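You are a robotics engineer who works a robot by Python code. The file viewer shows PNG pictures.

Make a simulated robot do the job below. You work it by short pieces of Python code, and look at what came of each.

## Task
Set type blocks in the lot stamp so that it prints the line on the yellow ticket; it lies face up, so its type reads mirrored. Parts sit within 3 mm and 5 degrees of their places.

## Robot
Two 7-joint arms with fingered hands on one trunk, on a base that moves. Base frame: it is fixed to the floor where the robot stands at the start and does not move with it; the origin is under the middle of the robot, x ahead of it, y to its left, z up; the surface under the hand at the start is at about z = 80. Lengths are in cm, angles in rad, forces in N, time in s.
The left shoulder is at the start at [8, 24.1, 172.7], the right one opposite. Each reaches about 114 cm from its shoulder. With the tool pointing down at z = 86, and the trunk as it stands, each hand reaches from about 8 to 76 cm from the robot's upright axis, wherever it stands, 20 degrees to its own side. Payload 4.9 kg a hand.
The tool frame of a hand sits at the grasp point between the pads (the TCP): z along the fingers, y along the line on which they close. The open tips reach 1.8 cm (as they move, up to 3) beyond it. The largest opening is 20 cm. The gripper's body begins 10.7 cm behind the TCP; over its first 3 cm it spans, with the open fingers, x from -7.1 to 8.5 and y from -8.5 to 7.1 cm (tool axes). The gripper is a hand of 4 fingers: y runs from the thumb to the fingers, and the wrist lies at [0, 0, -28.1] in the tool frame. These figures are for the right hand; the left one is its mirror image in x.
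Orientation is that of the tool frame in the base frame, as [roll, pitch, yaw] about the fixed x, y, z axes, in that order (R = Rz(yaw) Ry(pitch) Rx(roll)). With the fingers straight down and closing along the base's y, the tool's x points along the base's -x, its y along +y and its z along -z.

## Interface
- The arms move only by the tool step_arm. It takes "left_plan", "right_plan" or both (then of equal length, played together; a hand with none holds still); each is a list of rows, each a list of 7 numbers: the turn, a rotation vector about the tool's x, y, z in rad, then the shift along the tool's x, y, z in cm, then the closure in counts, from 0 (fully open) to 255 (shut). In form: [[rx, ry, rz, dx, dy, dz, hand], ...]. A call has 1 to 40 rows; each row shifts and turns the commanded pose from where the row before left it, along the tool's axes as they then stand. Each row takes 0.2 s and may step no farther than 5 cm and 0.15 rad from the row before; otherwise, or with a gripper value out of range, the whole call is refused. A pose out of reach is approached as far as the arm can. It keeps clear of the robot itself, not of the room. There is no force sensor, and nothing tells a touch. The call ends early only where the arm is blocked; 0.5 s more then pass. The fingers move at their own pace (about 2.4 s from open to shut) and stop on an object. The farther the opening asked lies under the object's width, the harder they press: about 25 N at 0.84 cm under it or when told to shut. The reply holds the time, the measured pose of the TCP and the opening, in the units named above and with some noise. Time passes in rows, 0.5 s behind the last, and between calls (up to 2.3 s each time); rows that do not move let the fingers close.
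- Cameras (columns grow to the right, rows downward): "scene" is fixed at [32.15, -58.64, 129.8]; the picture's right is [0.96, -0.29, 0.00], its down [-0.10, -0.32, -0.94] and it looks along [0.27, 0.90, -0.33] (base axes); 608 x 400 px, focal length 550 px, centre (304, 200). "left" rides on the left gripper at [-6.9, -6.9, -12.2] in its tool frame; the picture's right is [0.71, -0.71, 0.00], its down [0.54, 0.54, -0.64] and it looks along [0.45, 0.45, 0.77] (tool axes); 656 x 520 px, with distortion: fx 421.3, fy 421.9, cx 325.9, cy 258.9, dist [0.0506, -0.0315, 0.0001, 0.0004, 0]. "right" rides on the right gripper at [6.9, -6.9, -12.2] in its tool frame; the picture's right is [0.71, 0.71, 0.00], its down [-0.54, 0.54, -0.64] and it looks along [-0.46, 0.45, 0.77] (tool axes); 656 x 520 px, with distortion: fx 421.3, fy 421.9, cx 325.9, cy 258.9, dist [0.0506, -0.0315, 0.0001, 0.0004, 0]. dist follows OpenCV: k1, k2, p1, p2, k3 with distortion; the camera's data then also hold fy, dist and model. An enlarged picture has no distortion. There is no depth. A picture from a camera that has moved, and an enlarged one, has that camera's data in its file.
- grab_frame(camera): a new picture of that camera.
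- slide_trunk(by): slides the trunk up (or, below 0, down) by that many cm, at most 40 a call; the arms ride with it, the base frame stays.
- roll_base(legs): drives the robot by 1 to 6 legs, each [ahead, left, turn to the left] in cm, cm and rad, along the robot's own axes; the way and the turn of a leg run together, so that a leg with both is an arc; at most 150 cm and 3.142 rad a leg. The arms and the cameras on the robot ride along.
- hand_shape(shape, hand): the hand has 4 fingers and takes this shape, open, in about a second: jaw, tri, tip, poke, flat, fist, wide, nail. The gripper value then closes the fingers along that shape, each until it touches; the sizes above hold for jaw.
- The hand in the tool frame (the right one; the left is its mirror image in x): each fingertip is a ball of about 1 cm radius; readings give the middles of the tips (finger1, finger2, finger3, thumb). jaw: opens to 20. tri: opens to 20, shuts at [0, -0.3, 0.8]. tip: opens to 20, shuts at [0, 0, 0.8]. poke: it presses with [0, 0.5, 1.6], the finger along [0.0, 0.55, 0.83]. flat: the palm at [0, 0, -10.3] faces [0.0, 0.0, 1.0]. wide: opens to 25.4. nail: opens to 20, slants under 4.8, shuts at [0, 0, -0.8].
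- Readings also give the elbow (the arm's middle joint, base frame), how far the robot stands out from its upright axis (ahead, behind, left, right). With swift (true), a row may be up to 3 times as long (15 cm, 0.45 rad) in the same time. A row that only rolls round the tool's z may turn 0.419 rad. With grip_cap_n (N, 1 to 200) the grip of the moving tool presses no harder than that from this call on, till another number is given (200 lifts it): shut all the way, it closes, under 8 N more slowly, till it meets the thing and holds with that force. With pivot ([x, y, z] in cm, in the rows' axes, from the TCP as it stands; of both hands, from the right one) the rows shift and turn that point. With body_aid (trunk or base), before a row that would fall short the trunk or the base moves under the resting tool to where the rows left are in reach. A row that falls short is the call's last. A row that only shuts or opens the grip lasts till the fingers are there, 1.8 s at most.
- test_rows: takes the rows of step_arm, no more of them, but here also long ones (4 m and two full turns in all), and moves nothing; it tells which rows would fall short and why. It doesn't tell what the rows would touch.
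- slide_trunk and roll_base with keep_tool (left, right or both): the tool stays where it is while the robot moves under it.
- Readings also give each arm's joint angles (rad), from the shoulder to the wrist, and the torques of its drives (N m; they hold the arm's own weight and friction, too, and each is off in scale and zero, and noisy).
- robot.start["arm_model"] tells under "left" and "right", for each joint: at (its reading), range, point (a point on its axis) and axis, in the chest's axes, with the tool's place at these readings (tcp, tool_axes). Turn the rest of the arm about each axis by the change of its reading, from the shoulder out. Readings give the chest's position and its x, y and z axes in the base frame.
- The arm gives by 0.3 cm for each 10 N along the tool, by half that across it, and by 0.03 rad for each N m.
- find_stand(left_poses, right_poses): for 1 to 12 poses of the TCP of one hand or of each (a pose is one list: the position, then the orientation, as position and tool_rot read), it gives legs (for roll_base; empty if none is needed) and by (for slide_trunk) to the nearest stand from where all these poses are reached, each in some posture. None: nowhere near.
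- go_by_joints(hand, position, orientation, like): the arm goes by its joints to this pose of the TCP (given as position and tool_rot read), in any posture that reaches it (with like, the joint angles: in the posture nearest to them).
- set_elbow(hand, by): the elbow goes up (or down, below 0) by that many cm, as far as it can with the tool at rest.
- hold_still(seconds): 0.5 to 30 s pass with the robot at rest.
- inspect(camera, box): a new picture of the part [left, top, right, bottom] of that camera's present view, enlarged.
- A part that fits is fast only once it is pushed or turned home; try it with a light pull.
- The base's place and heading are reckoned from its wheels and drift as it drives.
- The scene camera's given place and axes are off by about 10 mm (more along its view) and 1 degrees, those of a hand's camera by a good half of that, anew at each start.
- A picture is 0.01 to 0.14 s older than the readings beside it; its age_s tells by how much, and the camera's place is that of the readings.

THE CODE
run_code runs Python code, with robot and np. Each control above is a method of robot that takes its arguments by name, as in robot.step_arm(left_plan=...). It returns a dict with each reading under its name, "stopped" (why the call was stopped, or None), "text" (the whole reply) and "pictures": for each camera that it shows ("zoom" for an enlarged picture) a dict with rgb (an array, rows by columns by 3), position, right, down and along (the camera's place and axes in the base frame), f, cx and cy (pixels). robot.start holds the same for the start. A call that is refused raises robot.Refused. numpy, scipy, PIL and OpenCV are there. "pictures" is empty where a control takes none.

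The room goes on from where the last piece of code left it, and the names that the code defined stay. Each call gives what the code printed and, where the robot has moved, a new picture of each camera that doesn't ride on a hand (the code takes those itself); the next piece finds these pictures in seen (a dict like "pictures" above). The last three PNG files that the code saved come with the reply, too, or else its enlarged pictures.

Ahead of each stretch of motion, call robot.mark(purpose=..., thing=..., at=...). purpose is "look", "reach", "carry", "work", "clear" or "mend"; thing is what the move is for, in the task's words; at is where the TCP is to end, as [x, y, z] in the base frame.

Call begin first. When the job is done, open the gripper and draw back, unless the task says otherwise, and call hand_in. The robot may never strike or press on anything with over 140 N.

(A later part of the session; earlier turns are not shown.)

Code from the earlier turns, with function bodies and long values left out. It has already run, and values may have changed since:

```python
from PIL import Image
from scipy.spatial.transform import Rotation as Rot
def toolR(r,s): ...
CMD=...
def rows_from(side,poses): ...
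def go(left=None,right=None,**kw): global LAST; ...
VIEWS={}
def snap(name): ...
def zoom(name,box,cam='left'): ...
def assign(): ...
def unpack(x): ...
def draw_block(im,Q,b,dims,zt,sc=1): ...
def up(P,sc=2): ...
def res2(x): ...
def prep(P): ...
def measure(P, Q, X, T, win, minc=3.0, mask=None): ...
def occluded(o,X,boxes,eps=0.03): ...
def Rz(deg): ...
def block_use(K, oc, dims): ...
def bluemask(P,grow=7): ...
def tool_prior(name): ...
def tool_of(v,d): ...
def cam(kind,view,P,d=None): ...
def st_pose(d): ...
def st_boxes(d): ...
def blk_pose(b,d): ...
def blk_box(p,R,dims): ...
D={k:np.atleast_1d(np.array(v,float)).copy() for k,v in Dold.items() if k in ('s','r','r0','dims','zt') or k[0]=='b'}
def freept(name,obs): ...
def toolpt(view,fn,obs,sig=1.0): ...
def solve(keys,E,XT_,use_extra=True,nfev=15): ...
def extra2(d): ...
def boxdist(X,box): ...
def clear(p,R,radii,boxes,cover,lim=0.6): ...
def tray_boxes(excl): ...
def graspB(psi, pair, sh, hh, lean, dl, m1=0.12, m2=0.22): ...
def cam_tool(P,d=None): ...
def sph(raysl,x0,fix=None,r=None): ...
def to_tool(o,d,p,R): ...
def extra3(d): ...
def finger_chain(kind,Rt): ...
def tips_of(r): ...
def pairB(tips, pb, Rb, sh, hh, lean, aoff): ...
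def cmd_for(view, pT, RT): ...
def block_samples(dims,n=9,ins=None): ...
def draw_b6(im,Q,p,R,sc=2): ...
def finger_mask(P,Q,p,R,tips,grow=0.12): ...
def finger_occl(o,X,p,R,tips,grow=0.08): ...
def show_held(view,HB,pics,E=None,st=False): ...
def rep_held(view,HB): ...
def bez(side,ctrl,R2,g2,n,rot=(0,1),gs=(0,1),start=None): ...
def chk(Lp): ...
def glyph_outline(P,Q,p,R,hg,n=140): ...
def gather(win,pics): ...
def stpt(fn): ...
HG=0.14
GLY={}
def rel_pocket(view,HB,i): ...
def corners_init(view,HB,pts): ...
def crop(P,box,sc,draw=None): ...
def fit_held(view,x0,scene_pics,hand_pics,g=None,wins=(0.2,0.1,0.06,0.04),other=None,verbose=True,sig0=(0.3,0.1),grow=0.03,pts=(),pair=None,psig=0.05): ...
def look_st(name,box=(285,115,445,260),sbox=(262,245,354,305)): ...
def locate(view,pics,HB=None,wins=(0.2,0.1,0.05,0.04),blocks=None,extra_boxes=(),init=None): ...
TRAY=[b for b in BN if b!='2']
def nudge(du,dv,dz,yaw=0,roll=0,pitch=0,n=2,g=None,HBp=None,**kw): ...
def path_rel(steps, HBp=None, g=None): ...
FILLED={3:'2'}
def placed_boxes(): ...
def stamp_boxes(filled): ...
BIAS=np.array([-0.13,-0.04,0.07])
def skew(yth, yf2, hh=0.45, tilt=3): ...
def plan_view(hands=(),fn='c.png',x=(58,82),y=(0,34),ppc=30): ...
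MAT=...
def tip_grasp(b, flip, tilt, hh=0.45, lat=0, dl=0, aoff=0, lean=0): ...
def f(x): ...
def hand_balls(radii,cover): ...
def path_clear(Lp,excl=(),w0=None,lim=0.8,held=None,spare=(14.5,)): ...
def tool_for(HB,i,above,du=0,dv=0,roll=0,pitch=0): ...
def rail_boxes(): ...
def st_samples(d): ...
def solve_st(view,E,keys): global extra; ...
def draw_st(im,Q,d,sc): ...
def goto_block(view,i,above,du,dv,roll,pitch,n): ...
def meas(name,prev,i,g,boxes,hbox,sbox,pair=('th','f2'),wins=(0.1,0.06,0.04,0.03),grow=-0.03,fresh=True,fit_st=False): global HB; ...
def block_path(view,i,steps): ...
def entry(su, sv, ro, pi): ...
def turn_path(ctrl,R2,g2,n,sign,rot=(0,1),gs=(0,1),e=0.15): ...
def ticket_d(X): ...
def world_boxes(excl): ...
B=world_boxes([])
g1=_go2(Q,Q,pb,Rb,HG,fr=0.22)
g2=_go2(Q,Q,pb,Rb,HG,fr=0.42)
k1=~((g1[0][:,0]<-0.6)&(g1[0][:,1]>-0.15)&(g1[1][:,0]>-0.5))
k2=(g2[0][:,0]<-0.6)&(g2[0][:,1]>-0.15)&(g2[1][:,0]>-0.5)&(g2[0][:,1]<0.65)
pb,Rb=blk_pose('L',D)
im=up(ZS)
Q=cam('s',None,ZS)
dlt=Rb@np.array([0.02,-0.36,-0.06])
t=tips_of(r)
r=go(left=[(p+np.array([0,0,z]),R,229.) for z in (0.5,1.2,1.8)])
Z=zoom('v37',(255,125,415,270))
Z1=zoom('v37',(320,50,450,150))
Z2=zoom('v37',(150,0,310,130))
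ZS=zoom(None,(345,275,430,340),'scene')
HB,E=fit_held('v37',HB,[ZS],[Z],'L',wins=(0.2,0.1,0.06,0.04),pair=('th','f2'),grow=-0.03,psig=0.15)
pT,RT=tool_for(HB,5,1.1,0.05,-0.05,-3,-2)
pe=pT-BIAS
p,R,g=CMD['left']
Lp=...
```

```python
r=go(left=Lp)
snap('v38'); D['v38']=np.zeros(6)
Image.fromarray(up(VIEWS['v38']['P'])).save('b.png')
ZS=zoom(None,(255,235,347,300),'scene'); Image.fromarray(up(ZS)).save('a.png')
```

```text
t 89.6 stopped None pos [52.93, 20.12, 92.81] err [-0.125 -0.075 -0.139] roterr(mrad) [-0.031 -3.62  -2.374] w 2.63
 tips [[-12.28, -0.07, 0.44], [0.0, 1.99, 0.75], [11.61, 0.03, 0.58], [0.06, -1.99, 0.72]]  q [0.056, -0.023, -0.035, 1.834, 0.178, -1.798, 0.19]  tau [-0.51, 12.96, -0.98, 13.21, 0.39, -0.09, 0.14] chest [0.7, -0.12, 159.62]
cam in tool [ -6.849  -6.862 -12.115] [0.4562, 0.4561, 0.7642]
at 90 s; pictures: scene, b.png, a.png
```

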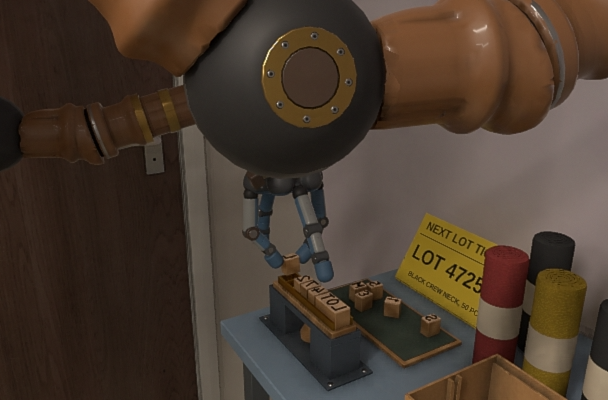

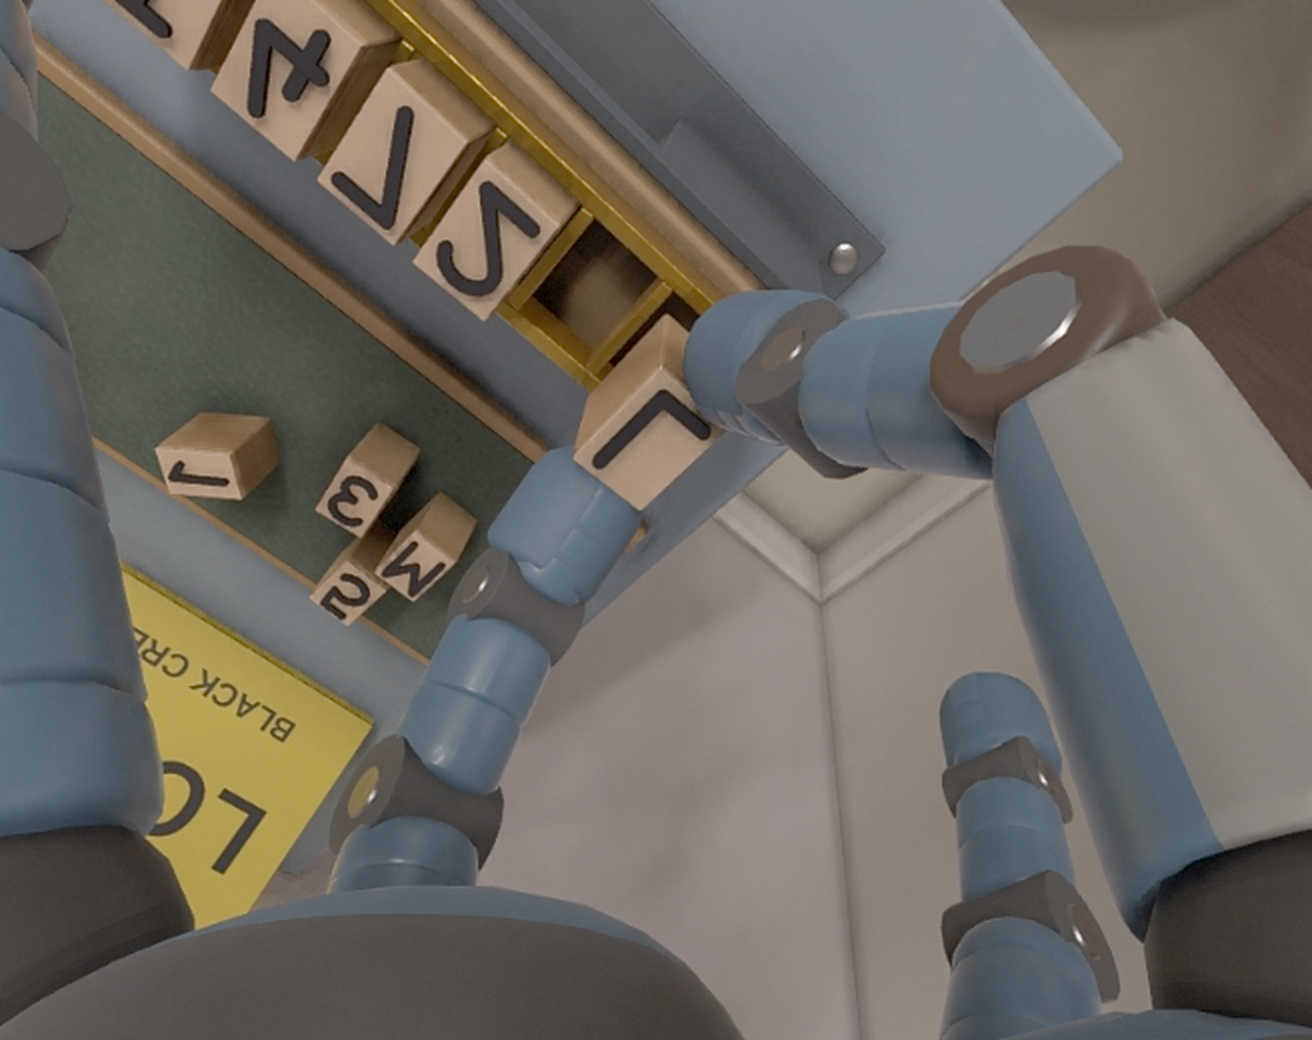

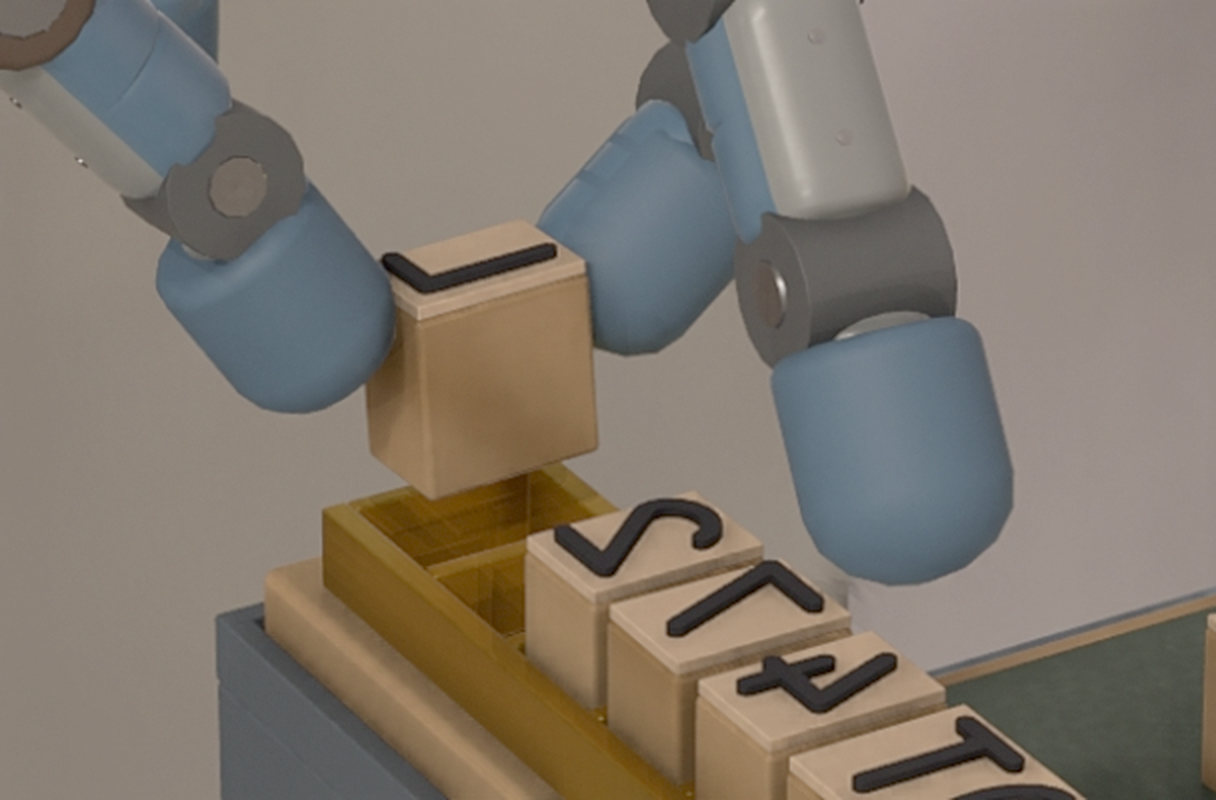

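```python
BXL=[((40,0,280,150),'s'),((220,70,390,215),'s'),((60,190,260,325),'b')]
Z=zoom('v38',(255,125,415,270)); pics=[(zoom('v38',b),w) for b,w in BXL]
locate('v38',pics+[(Z,'s')],HB,wins=(0.25,0.15,0.08,0.05,0.04),extra_boxes=placed_boxes())
HB,E=fit_held('v38',HB,[ZS],[Z],'L',wins=(0.15,0.1,0.06,0.04,0.03),pair=('th','f2'),grow=-0.03,other=rail_boxes()+placed_boxes(),psig=0.15); rep_held('v38',HB); rel_pocket('v38',HB,5)
show_held('v38',HB,[('s',ZS),('l',Z)],E,st=True)
im=up(pics[2][0]); Q=cam('l','v38',pics[2][0])
for b in TRAY: draw_b6(im,Q,*blk_pose(b,D))
Image.fromarray(im).save('c.png')
```

```text
locate 15.7 [('st', 36), ('st', 67), ('b5', 49), ('bM', 48), ('b3', 42), ('b1', 56), ('st', 46)] d [0.037 0.063 0.017] [-0.721 -0.07  -0.956] true-cmd [-0.07   0.015 -0.163] [ 0.474 -4.788 -2.736]
held cost 17.8 n [193, 196] sd [0.004 0.004 0.005] [0.152 0.103 0.162]
in tool [-0.325 -0.027  0.121] world euler [-2.888 -1.733 13.365]
  f2 [ 1.991  0.116 -0.77 ]
  th [-1.97   0.435 -0.538]
bottom centre (u,v,above rim) [ 0.065 -0.027  0.952] angles [-2.889 -1.733 -0.072]
at 90 s; pictures: a.png, b.png, c.png
```

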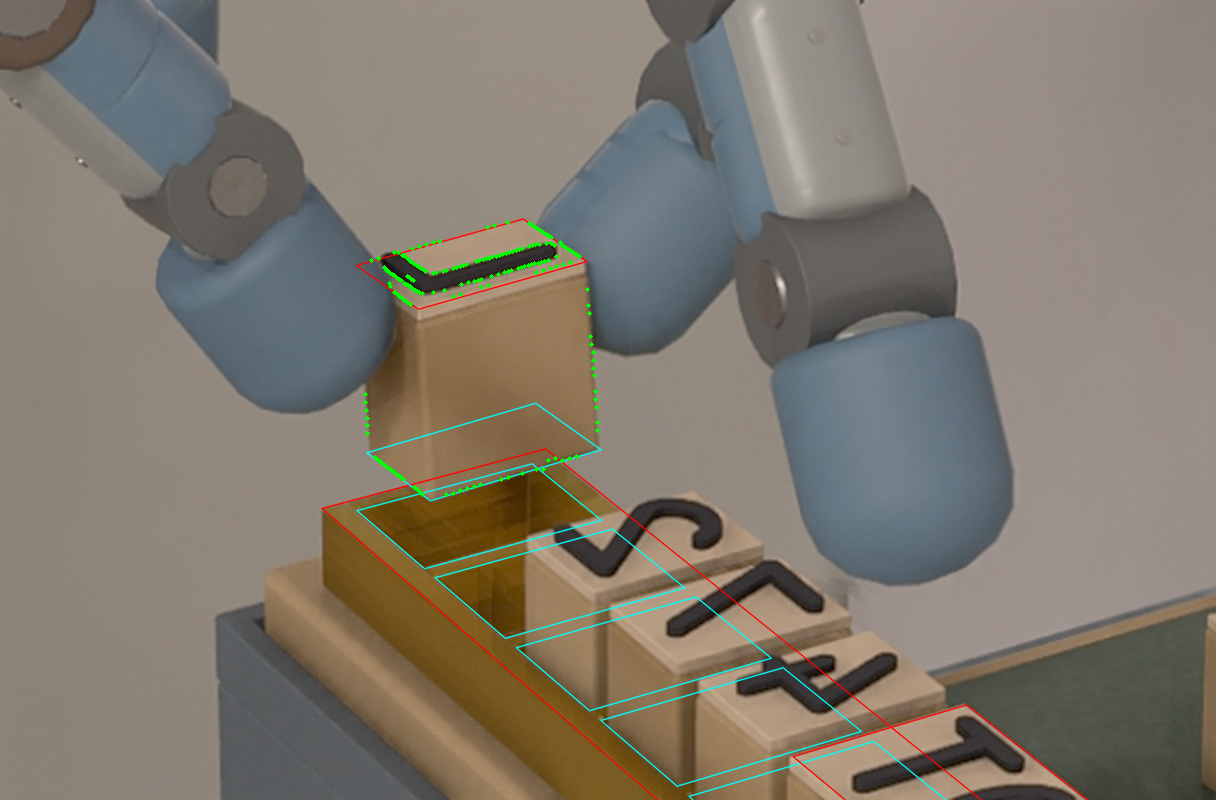

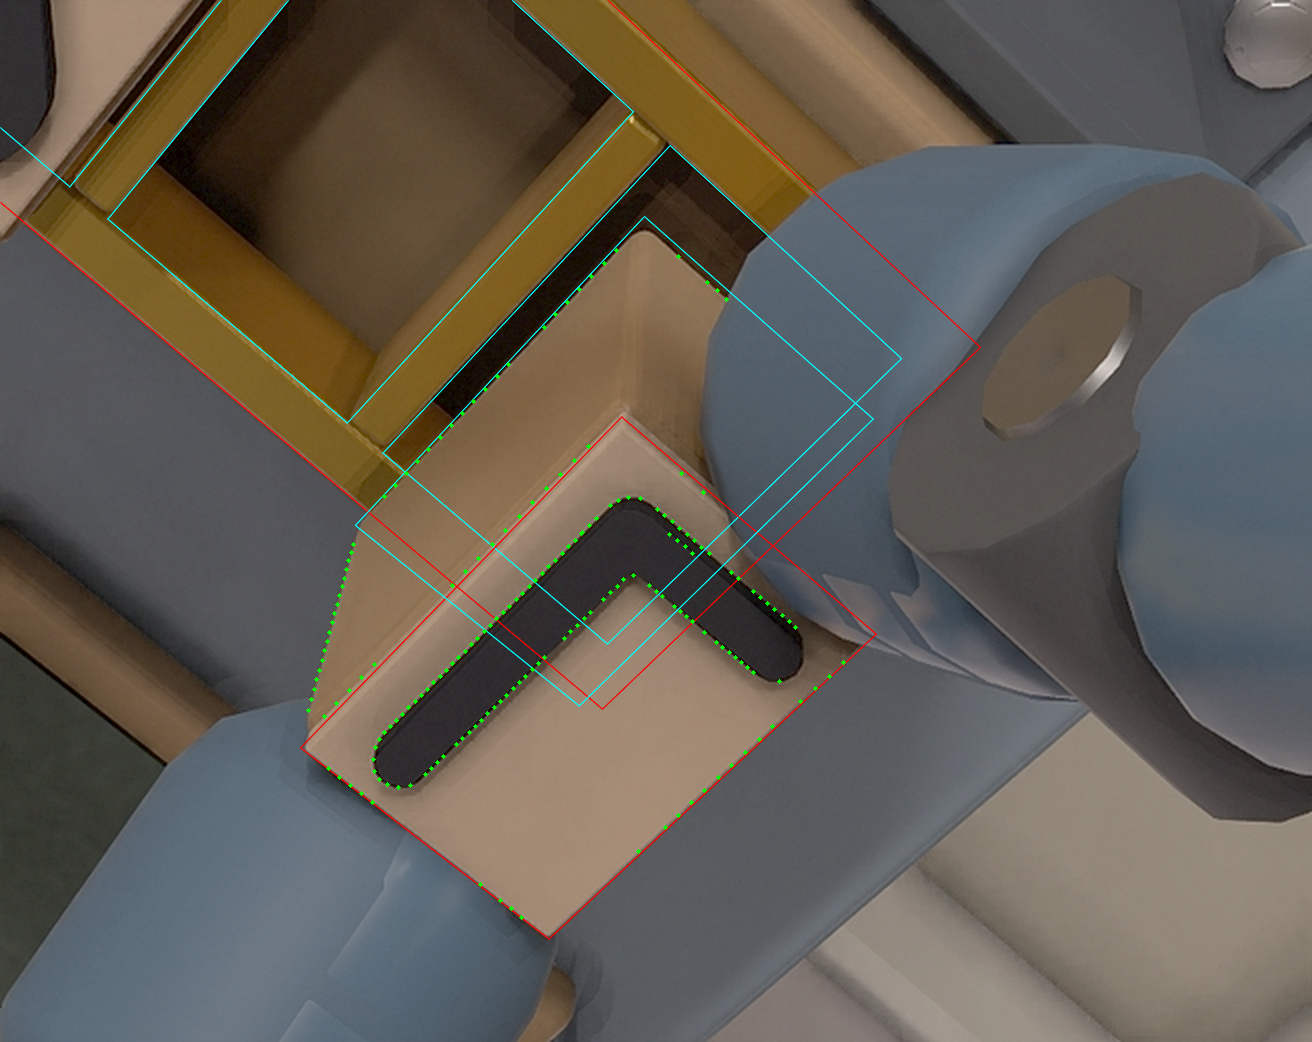

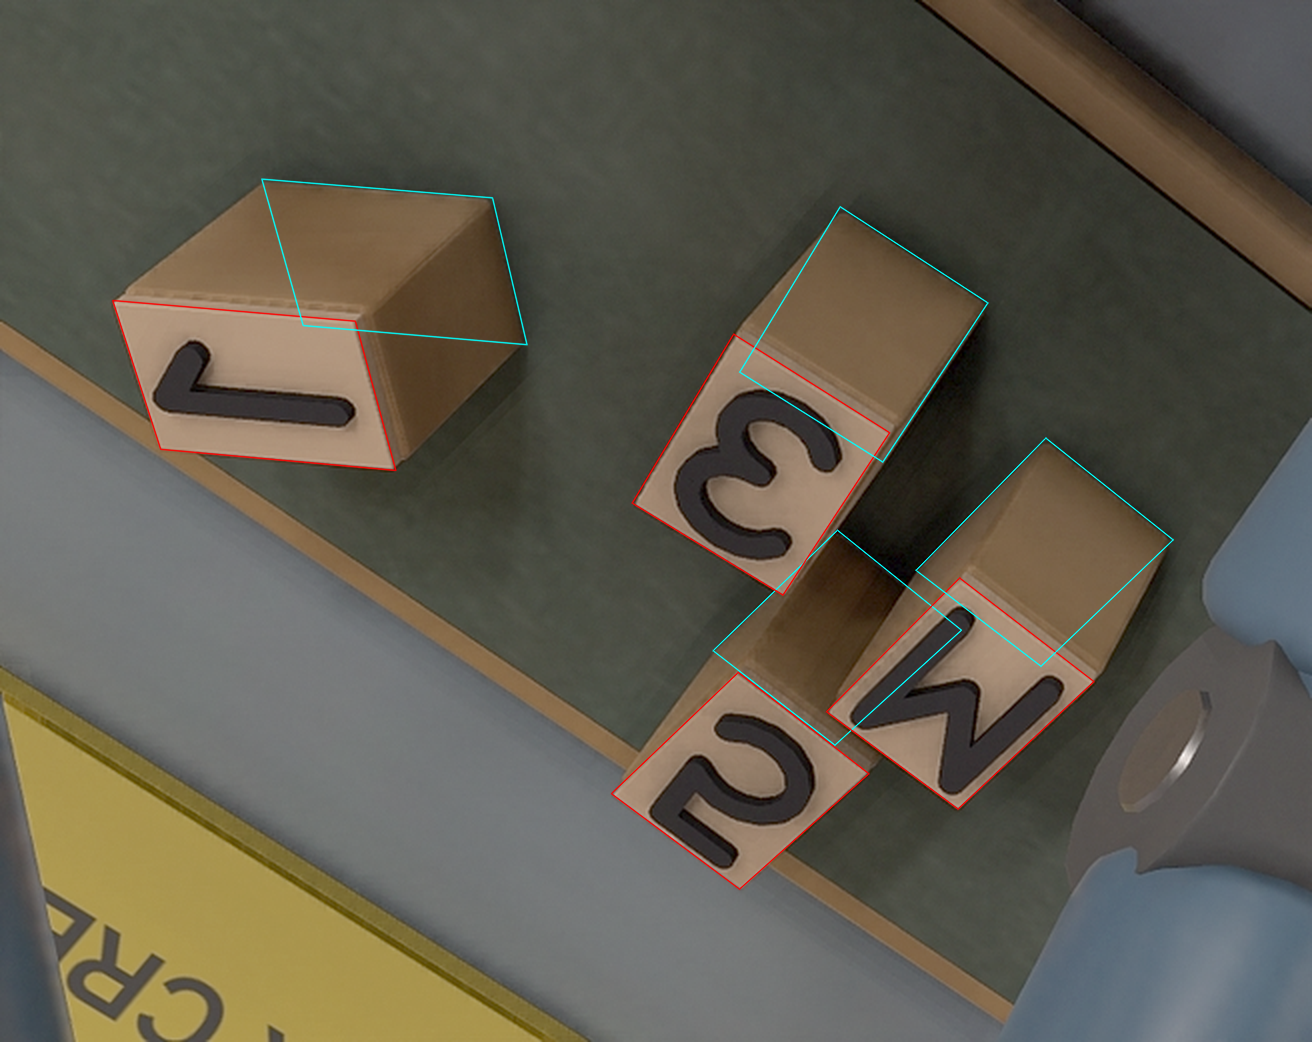

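```python
pT,RT=tool_of('v38',D); Q=cam('l','v38',Z)
g3=_go2(Q,Q,pT+RT@HB[0],RT@HB[1],HG,fr=0.3); print(len(g3[0]),g3[0].min(0),g3[0].max(0))
k=(np.abs(g3[0][:,0])<1.09)&(np.abs(g3[0][:,1])<0.68)
if k.mean()>0.9: GLY['L']=(g3[0][k],g3[1][k])
Lp=goto_block('v38',5,0.3,0.07,-0.07,-3,-2,3)
r=go(left=Lp)
BXL=[((40,0,280,150),'s'),((220,70,390,215),'s'),((50,190,260,335),'b')]
b=meas('v39','v38',5,'L',BXL,(255,125,415,270),(255,240,347,305))
```

```text
125 [-1.225 -0.597 -0.   ] [ 1.052  0.832 -0.   ]
t 90.5 stopped None pos [52.8, 20.11, 92.35] err [-0.255 -0.047  0.054] roterr(mrad) [ 0.787  1.362 -3.566] w 2.63
 tips [[-12.28, -0.07, 0.44], [0.0, 1.99, 0.75], [11.61, 0.03, 0.58], [0.06, -1.99, 0.72]]  q [0.058, -0.026, -0.035, 1.826, 0.176, -1.787, 0.185]  tau [-0.43, 13.94, -1.03, 13.18, 0.43, 0.12, 0.17] chest [0.72, -0.12, 159.62]
cam in tool [ -6.806  -6.743 -12.166] [0.4557, 0.4558, 0.7646]
locate 16.2 [('st', 36), ('st', 66), ('b5', 46), ('bM', 49), ('b3', 49), ('b1', 43), ('st', 43)] d [ 0.073  0.084 -0.023] [-0.785  0.235 -1.501] true-cmd [-0.11   0.094  0.008] [ 0.767  0.536 -4.347]
held cost 16.8 n [180, 199] sd [0.004 0.004 0.005] [0.146 0.099 0.153]
in tool [-0.31  -0.011  0.153] world euler [-2.964 -1.565 13.202]
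  f2 [ 1.977  0.112 -0.73 ]
  th [-1.985  0.422 -0.508]
bottom centre (u,v,above rim) [0.043 0.025 0.435] angles [-2.965 -1.565 -0.234]
at 91 s; pictures: scene, a.png, b.png
```

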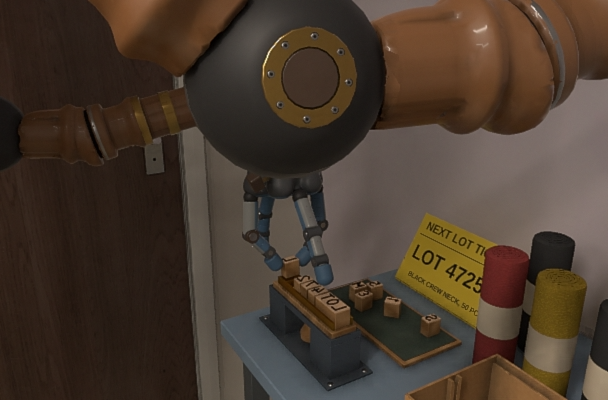

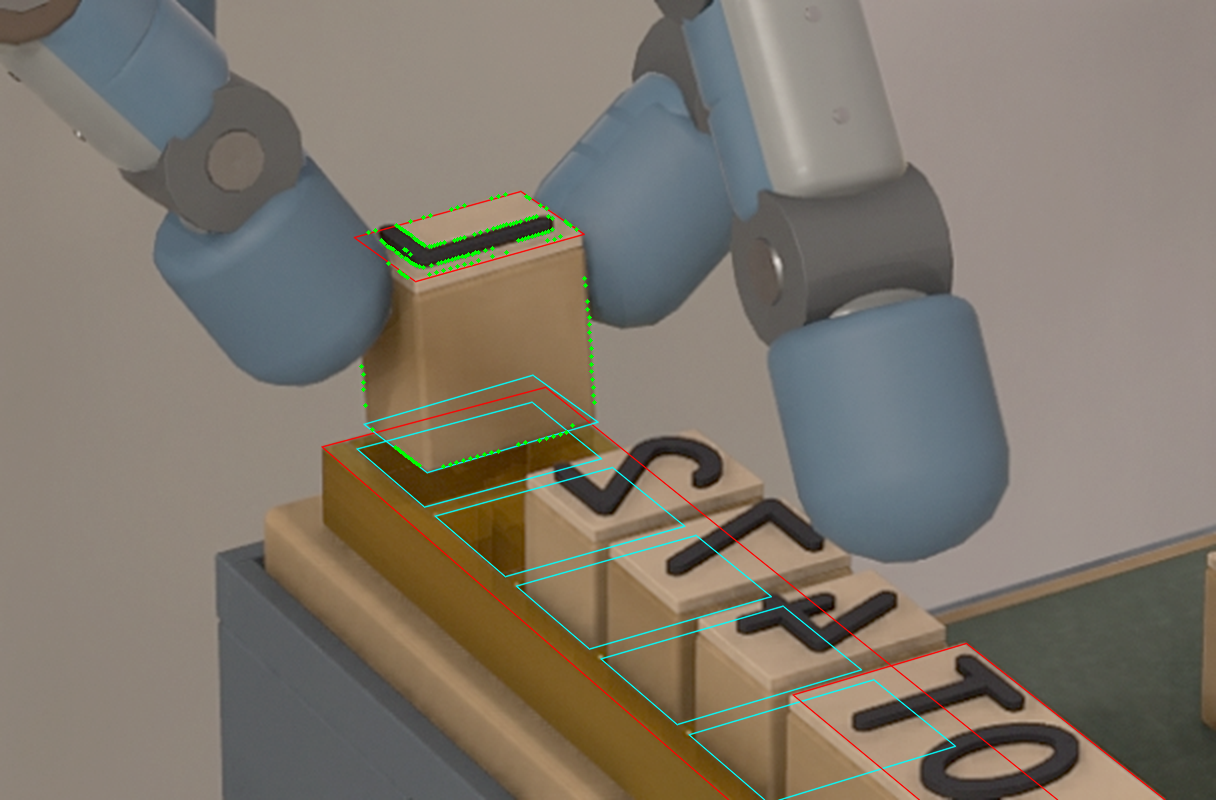

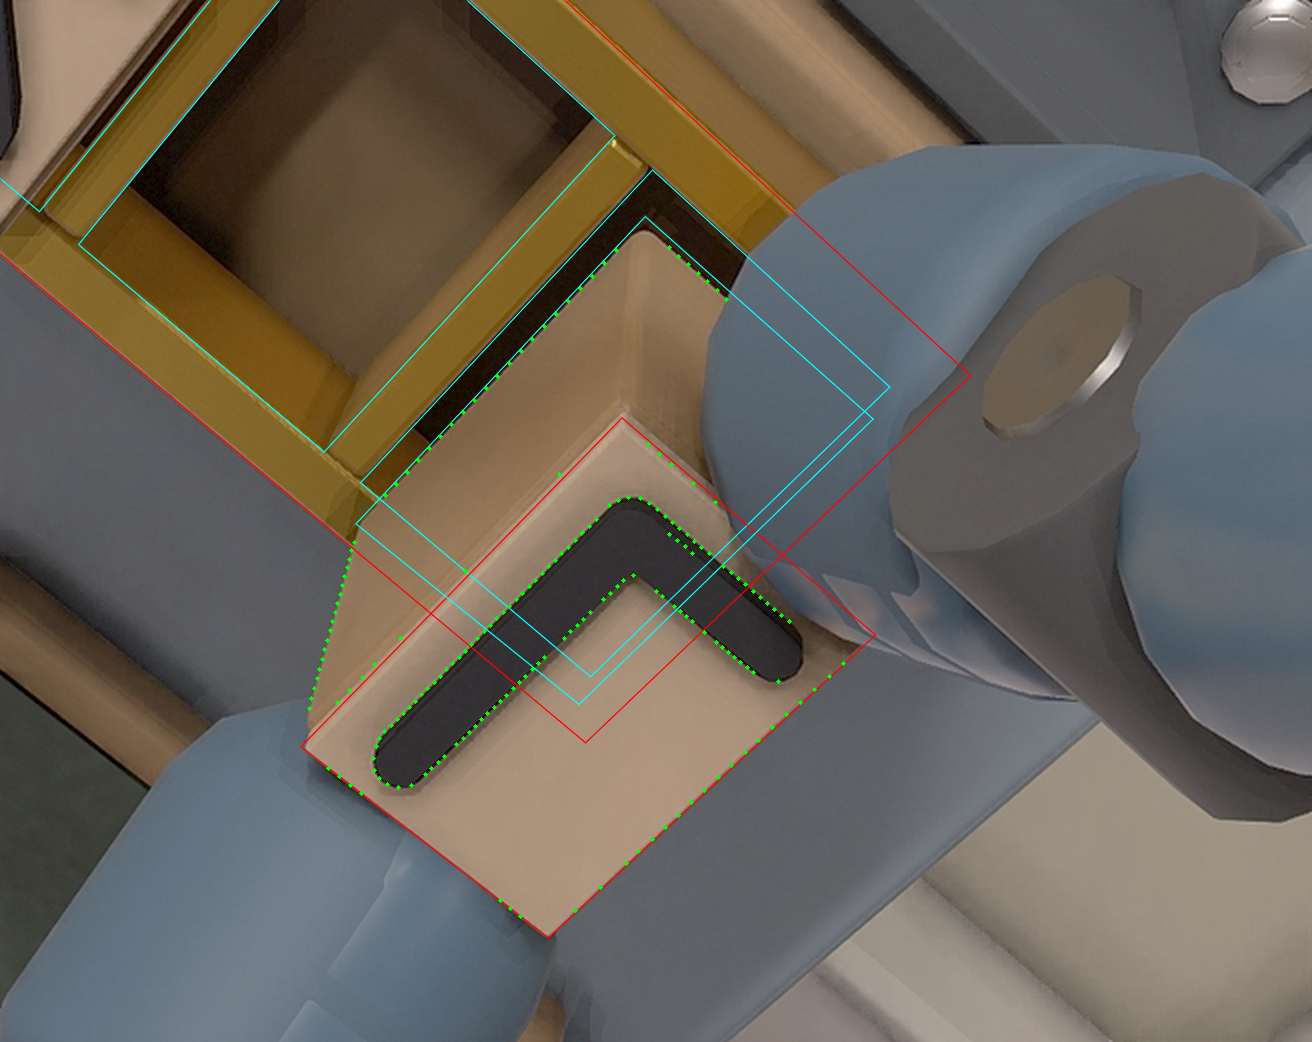

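```python
Lp=block_path('v39',5,entry(-1,1,-3,-2))
r=go(left=Lp)
b=meas('v40','v39',5,'L',BXL,(255,125,415,270),(255,240,347,305))
```

```text
t 92.0 stopped None pos [52.83, 20.03, 91.48] err [-0.162 -0.08   0.094] roterr(mrad) [-3.039 -2.195  2.178] w 2.63
 tips [[-12.28, -0.07, 0.44], [0.0, 1.99, 0.75], [11.61, 0.03, 0.58], [0.06, -1.99, 0.72]]  q [0.052, -0.03, -0.038, 1.808, 0.166, -1.765, 0.195]  tau [-0.61, 13.22, -1.03, 13.36, 0.36, 0.01, 0.26] chest [0.7, -0.13, 159.62]
cam in tool [ -6.911  -6.856 -12.2  ] [0.4565, 0.4555, 0.7642]
locate 18.5 [('st', 38), ('st', 63), ('b5', 45), ('bM', 50), ('b3', 54), ('b1', 37), ('st', 52)] d [ 0.052  0.117 -0.063] [-0.607 -0.868 -1.76 ] true-cmd [-0.089  0.042  0.036] [-1.985 -3.438  0.209]
held cost 19.3 n [165, 170] sd [0.005 0.005 0.006] [0.213 0.222 0.246]
in tool [-0.31  -0.02   0.142] world euler [-2.776 -0.893 13.354]
  f2 [ 1.996  0.125 -0.712]
  th [-1.971  0.412 -0.545]
bottom centre (u,v,above rim) [-0.058 -0.048 -0.439] angles [-2.777 -0.893 -0.082]
at 92 s; pictures: scene, a.png, b.png
```

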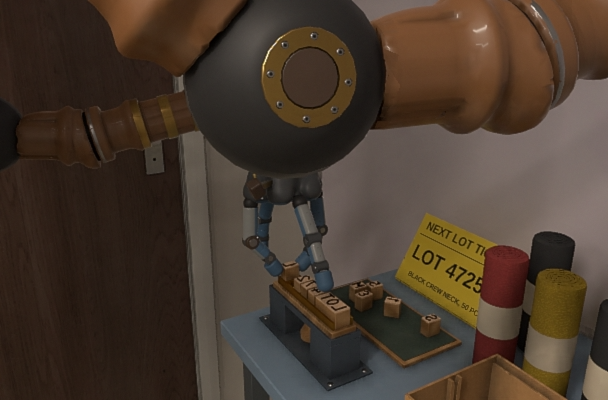

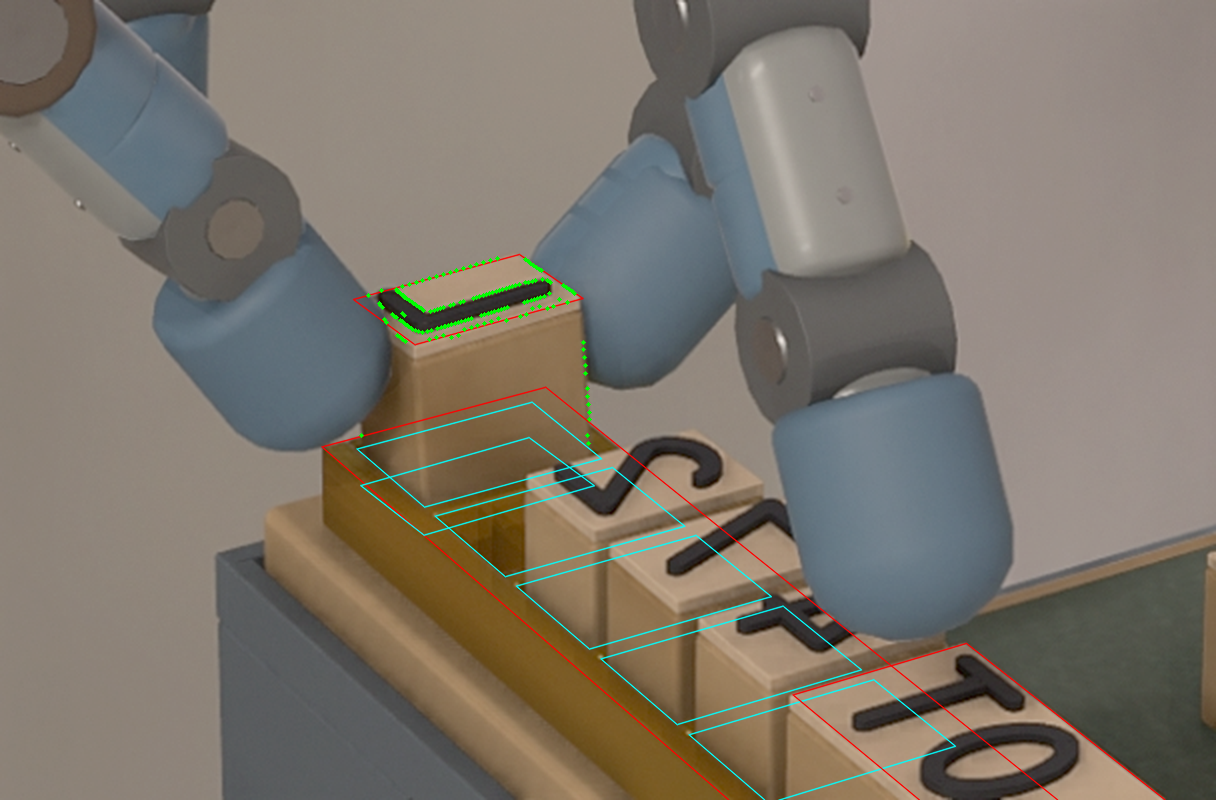

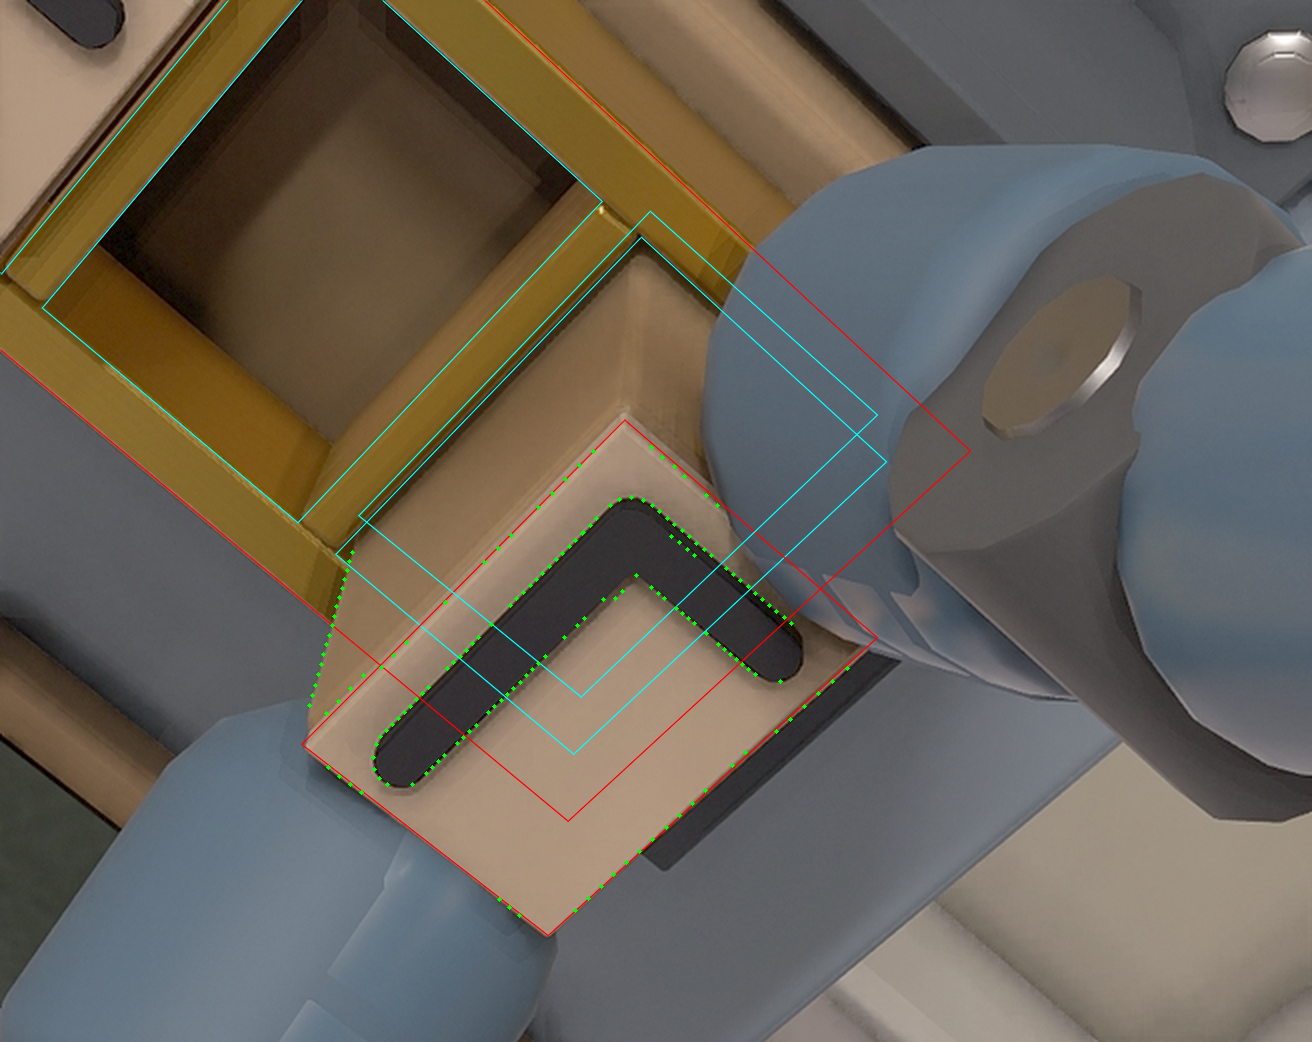

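```python
p39,R39=tool_of('v39',D)
HB=(np.array([-0.312,-0.015,0.148]),R39.T@Rot.from_euler('xyz',[-2.93,-1.6,13.27],degrees=True).as_matrix())
rel_pocket('v40',HB,5)
pT,RT=tool_for(HB,5,-0.92,0,0,-1.0,-0.3)
print(clear(pT,RT,{'f1':12.28,'f3':11.6,'f2':2.0,'th':2.0},stamp_boxes(list(FILLED)),False,1.2))
Lp=block_path('v40',5,[(-0.01,0,-0.62,-1.8,-1.0),(0,0,-0.8,-1.3,-0.5),(0,0,-0.92,-1.0,-0.3)])
r=go(left=Lp)
HBL=HB
b=meas('v41','v40',5,'L',BXL,(255,125,415,270),(255,240,347,305))
print(MAT)
for k,v in VIEWS.items():
    if 'r' in v and v['r'].get('left_shape')!='tip':
        Rc=v['cmd'][1] if 'cmd' in v else toolR(v['r'],'left')
        print(k,v['r']['t'],v['r'].get('left_shape'),round(np.degrees(np.arctan2(Rc[1,1],Rc[0,1]))),v['r']['left_position'],v['r']['left_fingertips'])
```

```text
bottom centre (u,v,above rim) [-0.013 -0.034 -0.445] angles [-2.423 -1.723  0.334]
{'f2-rails': 0.06, 'f2-wood': 1.08, 'th-rails': 0.24, 'f1-LOT': 0.53}
t 93.0 stopped None pos [52.91, 19.97, 90.91] err [-0.174 -0.125 -0.011] roterr(mrad) [-3.242 -2.798 -2.361] w 2.54
 tips [[-12.28, -0.07, 0.44], [0.0, 1.99, 0.75], [11.61, 0.03, 0.58], [0.06, -1.99, 0.72]]  q [0.045, -0.01, -0.045, 1.778, 0.15, -1.78, 0.201]  tau [-0.57, 14.02, -0.67, 12.85, 0.42, 0.07, 0.12] chest [0.71, -0.12, 159.62]
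cam in tool [ -6.913  -6.971 -12.253] [0.4535, 0.4554, 0.7661]
locate 14.7 [('st', 38), ('st', 59), ('b5', 46), ('bM', 54), ('b3', 60), ('b1', 28), ('st', 48)] d [0.072 0.114 0.012] [ 0.037 -0.448 -0.661] true-cmd [-0.134 -0.037  0.024] [-3.533 -3.957 -2.999]
held cost 4.7 n [167, 173] sd [0.004 0.005 0.006] [0.223 0.238 0.189]
in tool [-0.304 -0.008  0.164] world euler [-1.217 -0.108 13.216]
  f2 [ 1.977  0.108 -0.712]
  th [-1.986  0.419 -0.501]
bottom centre (u,v,above rim) [-0.065 -0.072 -0.949] angles [-1.218 -0.108 -0.221]
[[71.122 29.314 81.067]
 [76.643  6.114 81.067]
 [66.262  3.627 81.067]
 [60.692 26.744 81.067]]
v3 11.7 tri -72 [70.04, 20.84, 94.64] [[-2.54, -0.09, 0.82], [0.05, 2.51, 0.84], [2.51, 0.01, 0.85], [-0.06, -2.74, 0.79]]
v4 16.4 tri 65 [73.22, 21.65, 87.9] [[-3.55, 0.05, 0.82], [-0.04, 3.5, 0.81], [3.51, 0.01, 0.76], [-0.05, -3.54, 0.83]]
v5 17.8 tri 64 [73.13, 21.38, 84.03] [[-3.55, 0.05, 0.82], [-0.04, 3.5, 0.81], [3.51, 0.01, 0.76], [-0.05, -3.54, 0.83]]
v6 19.3 tri 64 [73.12, 21.38, 84.04] [[-2.23, 0.0, 0.48], [-0.03, 2.19, 0.39], [2.8, 0.18, 0.67], [-0.03, -2.87, 0.64]]
v7 20.8 tri 64 [73.14, 21.48, 88.46] [[-2.13, 0.03, 0.38], [-0.03, 2.19, 0.39], [2.65, 0.34, 0.7], [0.0, -2.71, 0.73]]
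v8 24.3 tri -26 [54.62, 12.98, 93.44] [[-2.77, 0.02, 0.71], [-0.02, 2.92, 0.79], [2.92, 0.15, 0.82], [-0.04, -3.05, 0.81]]
v9 25.6 tri -30 [54.4, 13.03, 92.18] [[-3.0, 0.02, 0.8], [-0.02, 2.92, 0.79], [3.03, 0.07, 0.95], [-0.04, -3.05, 0.81]]
v10 26.3 tri -31 [54.63, 12.7, 92.19] [[-3.0, 0.02, 0.8], [-0.02, 2.92, 0.79], [3.03, 0.07, 0.95], [-0.04, -3.05, 0.81]]
v11 27.2 tri -31 [54.52, 12.85, 91.7] [[-3.0, 0.02, 0.8], [-0.02, 2.92, 0.79], [2.98, 0.1, 0.85], [-0.04, -3.05, 0.81]]
v12 28.6 tri -31 [54.55, 12.76, 91.35] [[-2.9, -0.04, 0.81], [-0.02, 2.92, 0.79], [2.98, 0.1, 0.85], [-0.04, -3.05, 0.81]]
v13 29.6 tri -31 [54.75, 12.82, 91.12] [[-2.9, -0.03, 0.75], [-0.02, 2.92, 0.79], [2.98, 0.1, 0.85], [-0.04, -3.05, 0.81]]
v14 31.6 tri -31 [54.7, 12.75, 95.28] [[-3.73, 0.01, 0.82], [-0.06, 3.63, 0.82], [3.69, 0.02, 0.84], [0.01, -3.75, 0.79]]
at 93 s; pictures: scene, a.png, b.png
```

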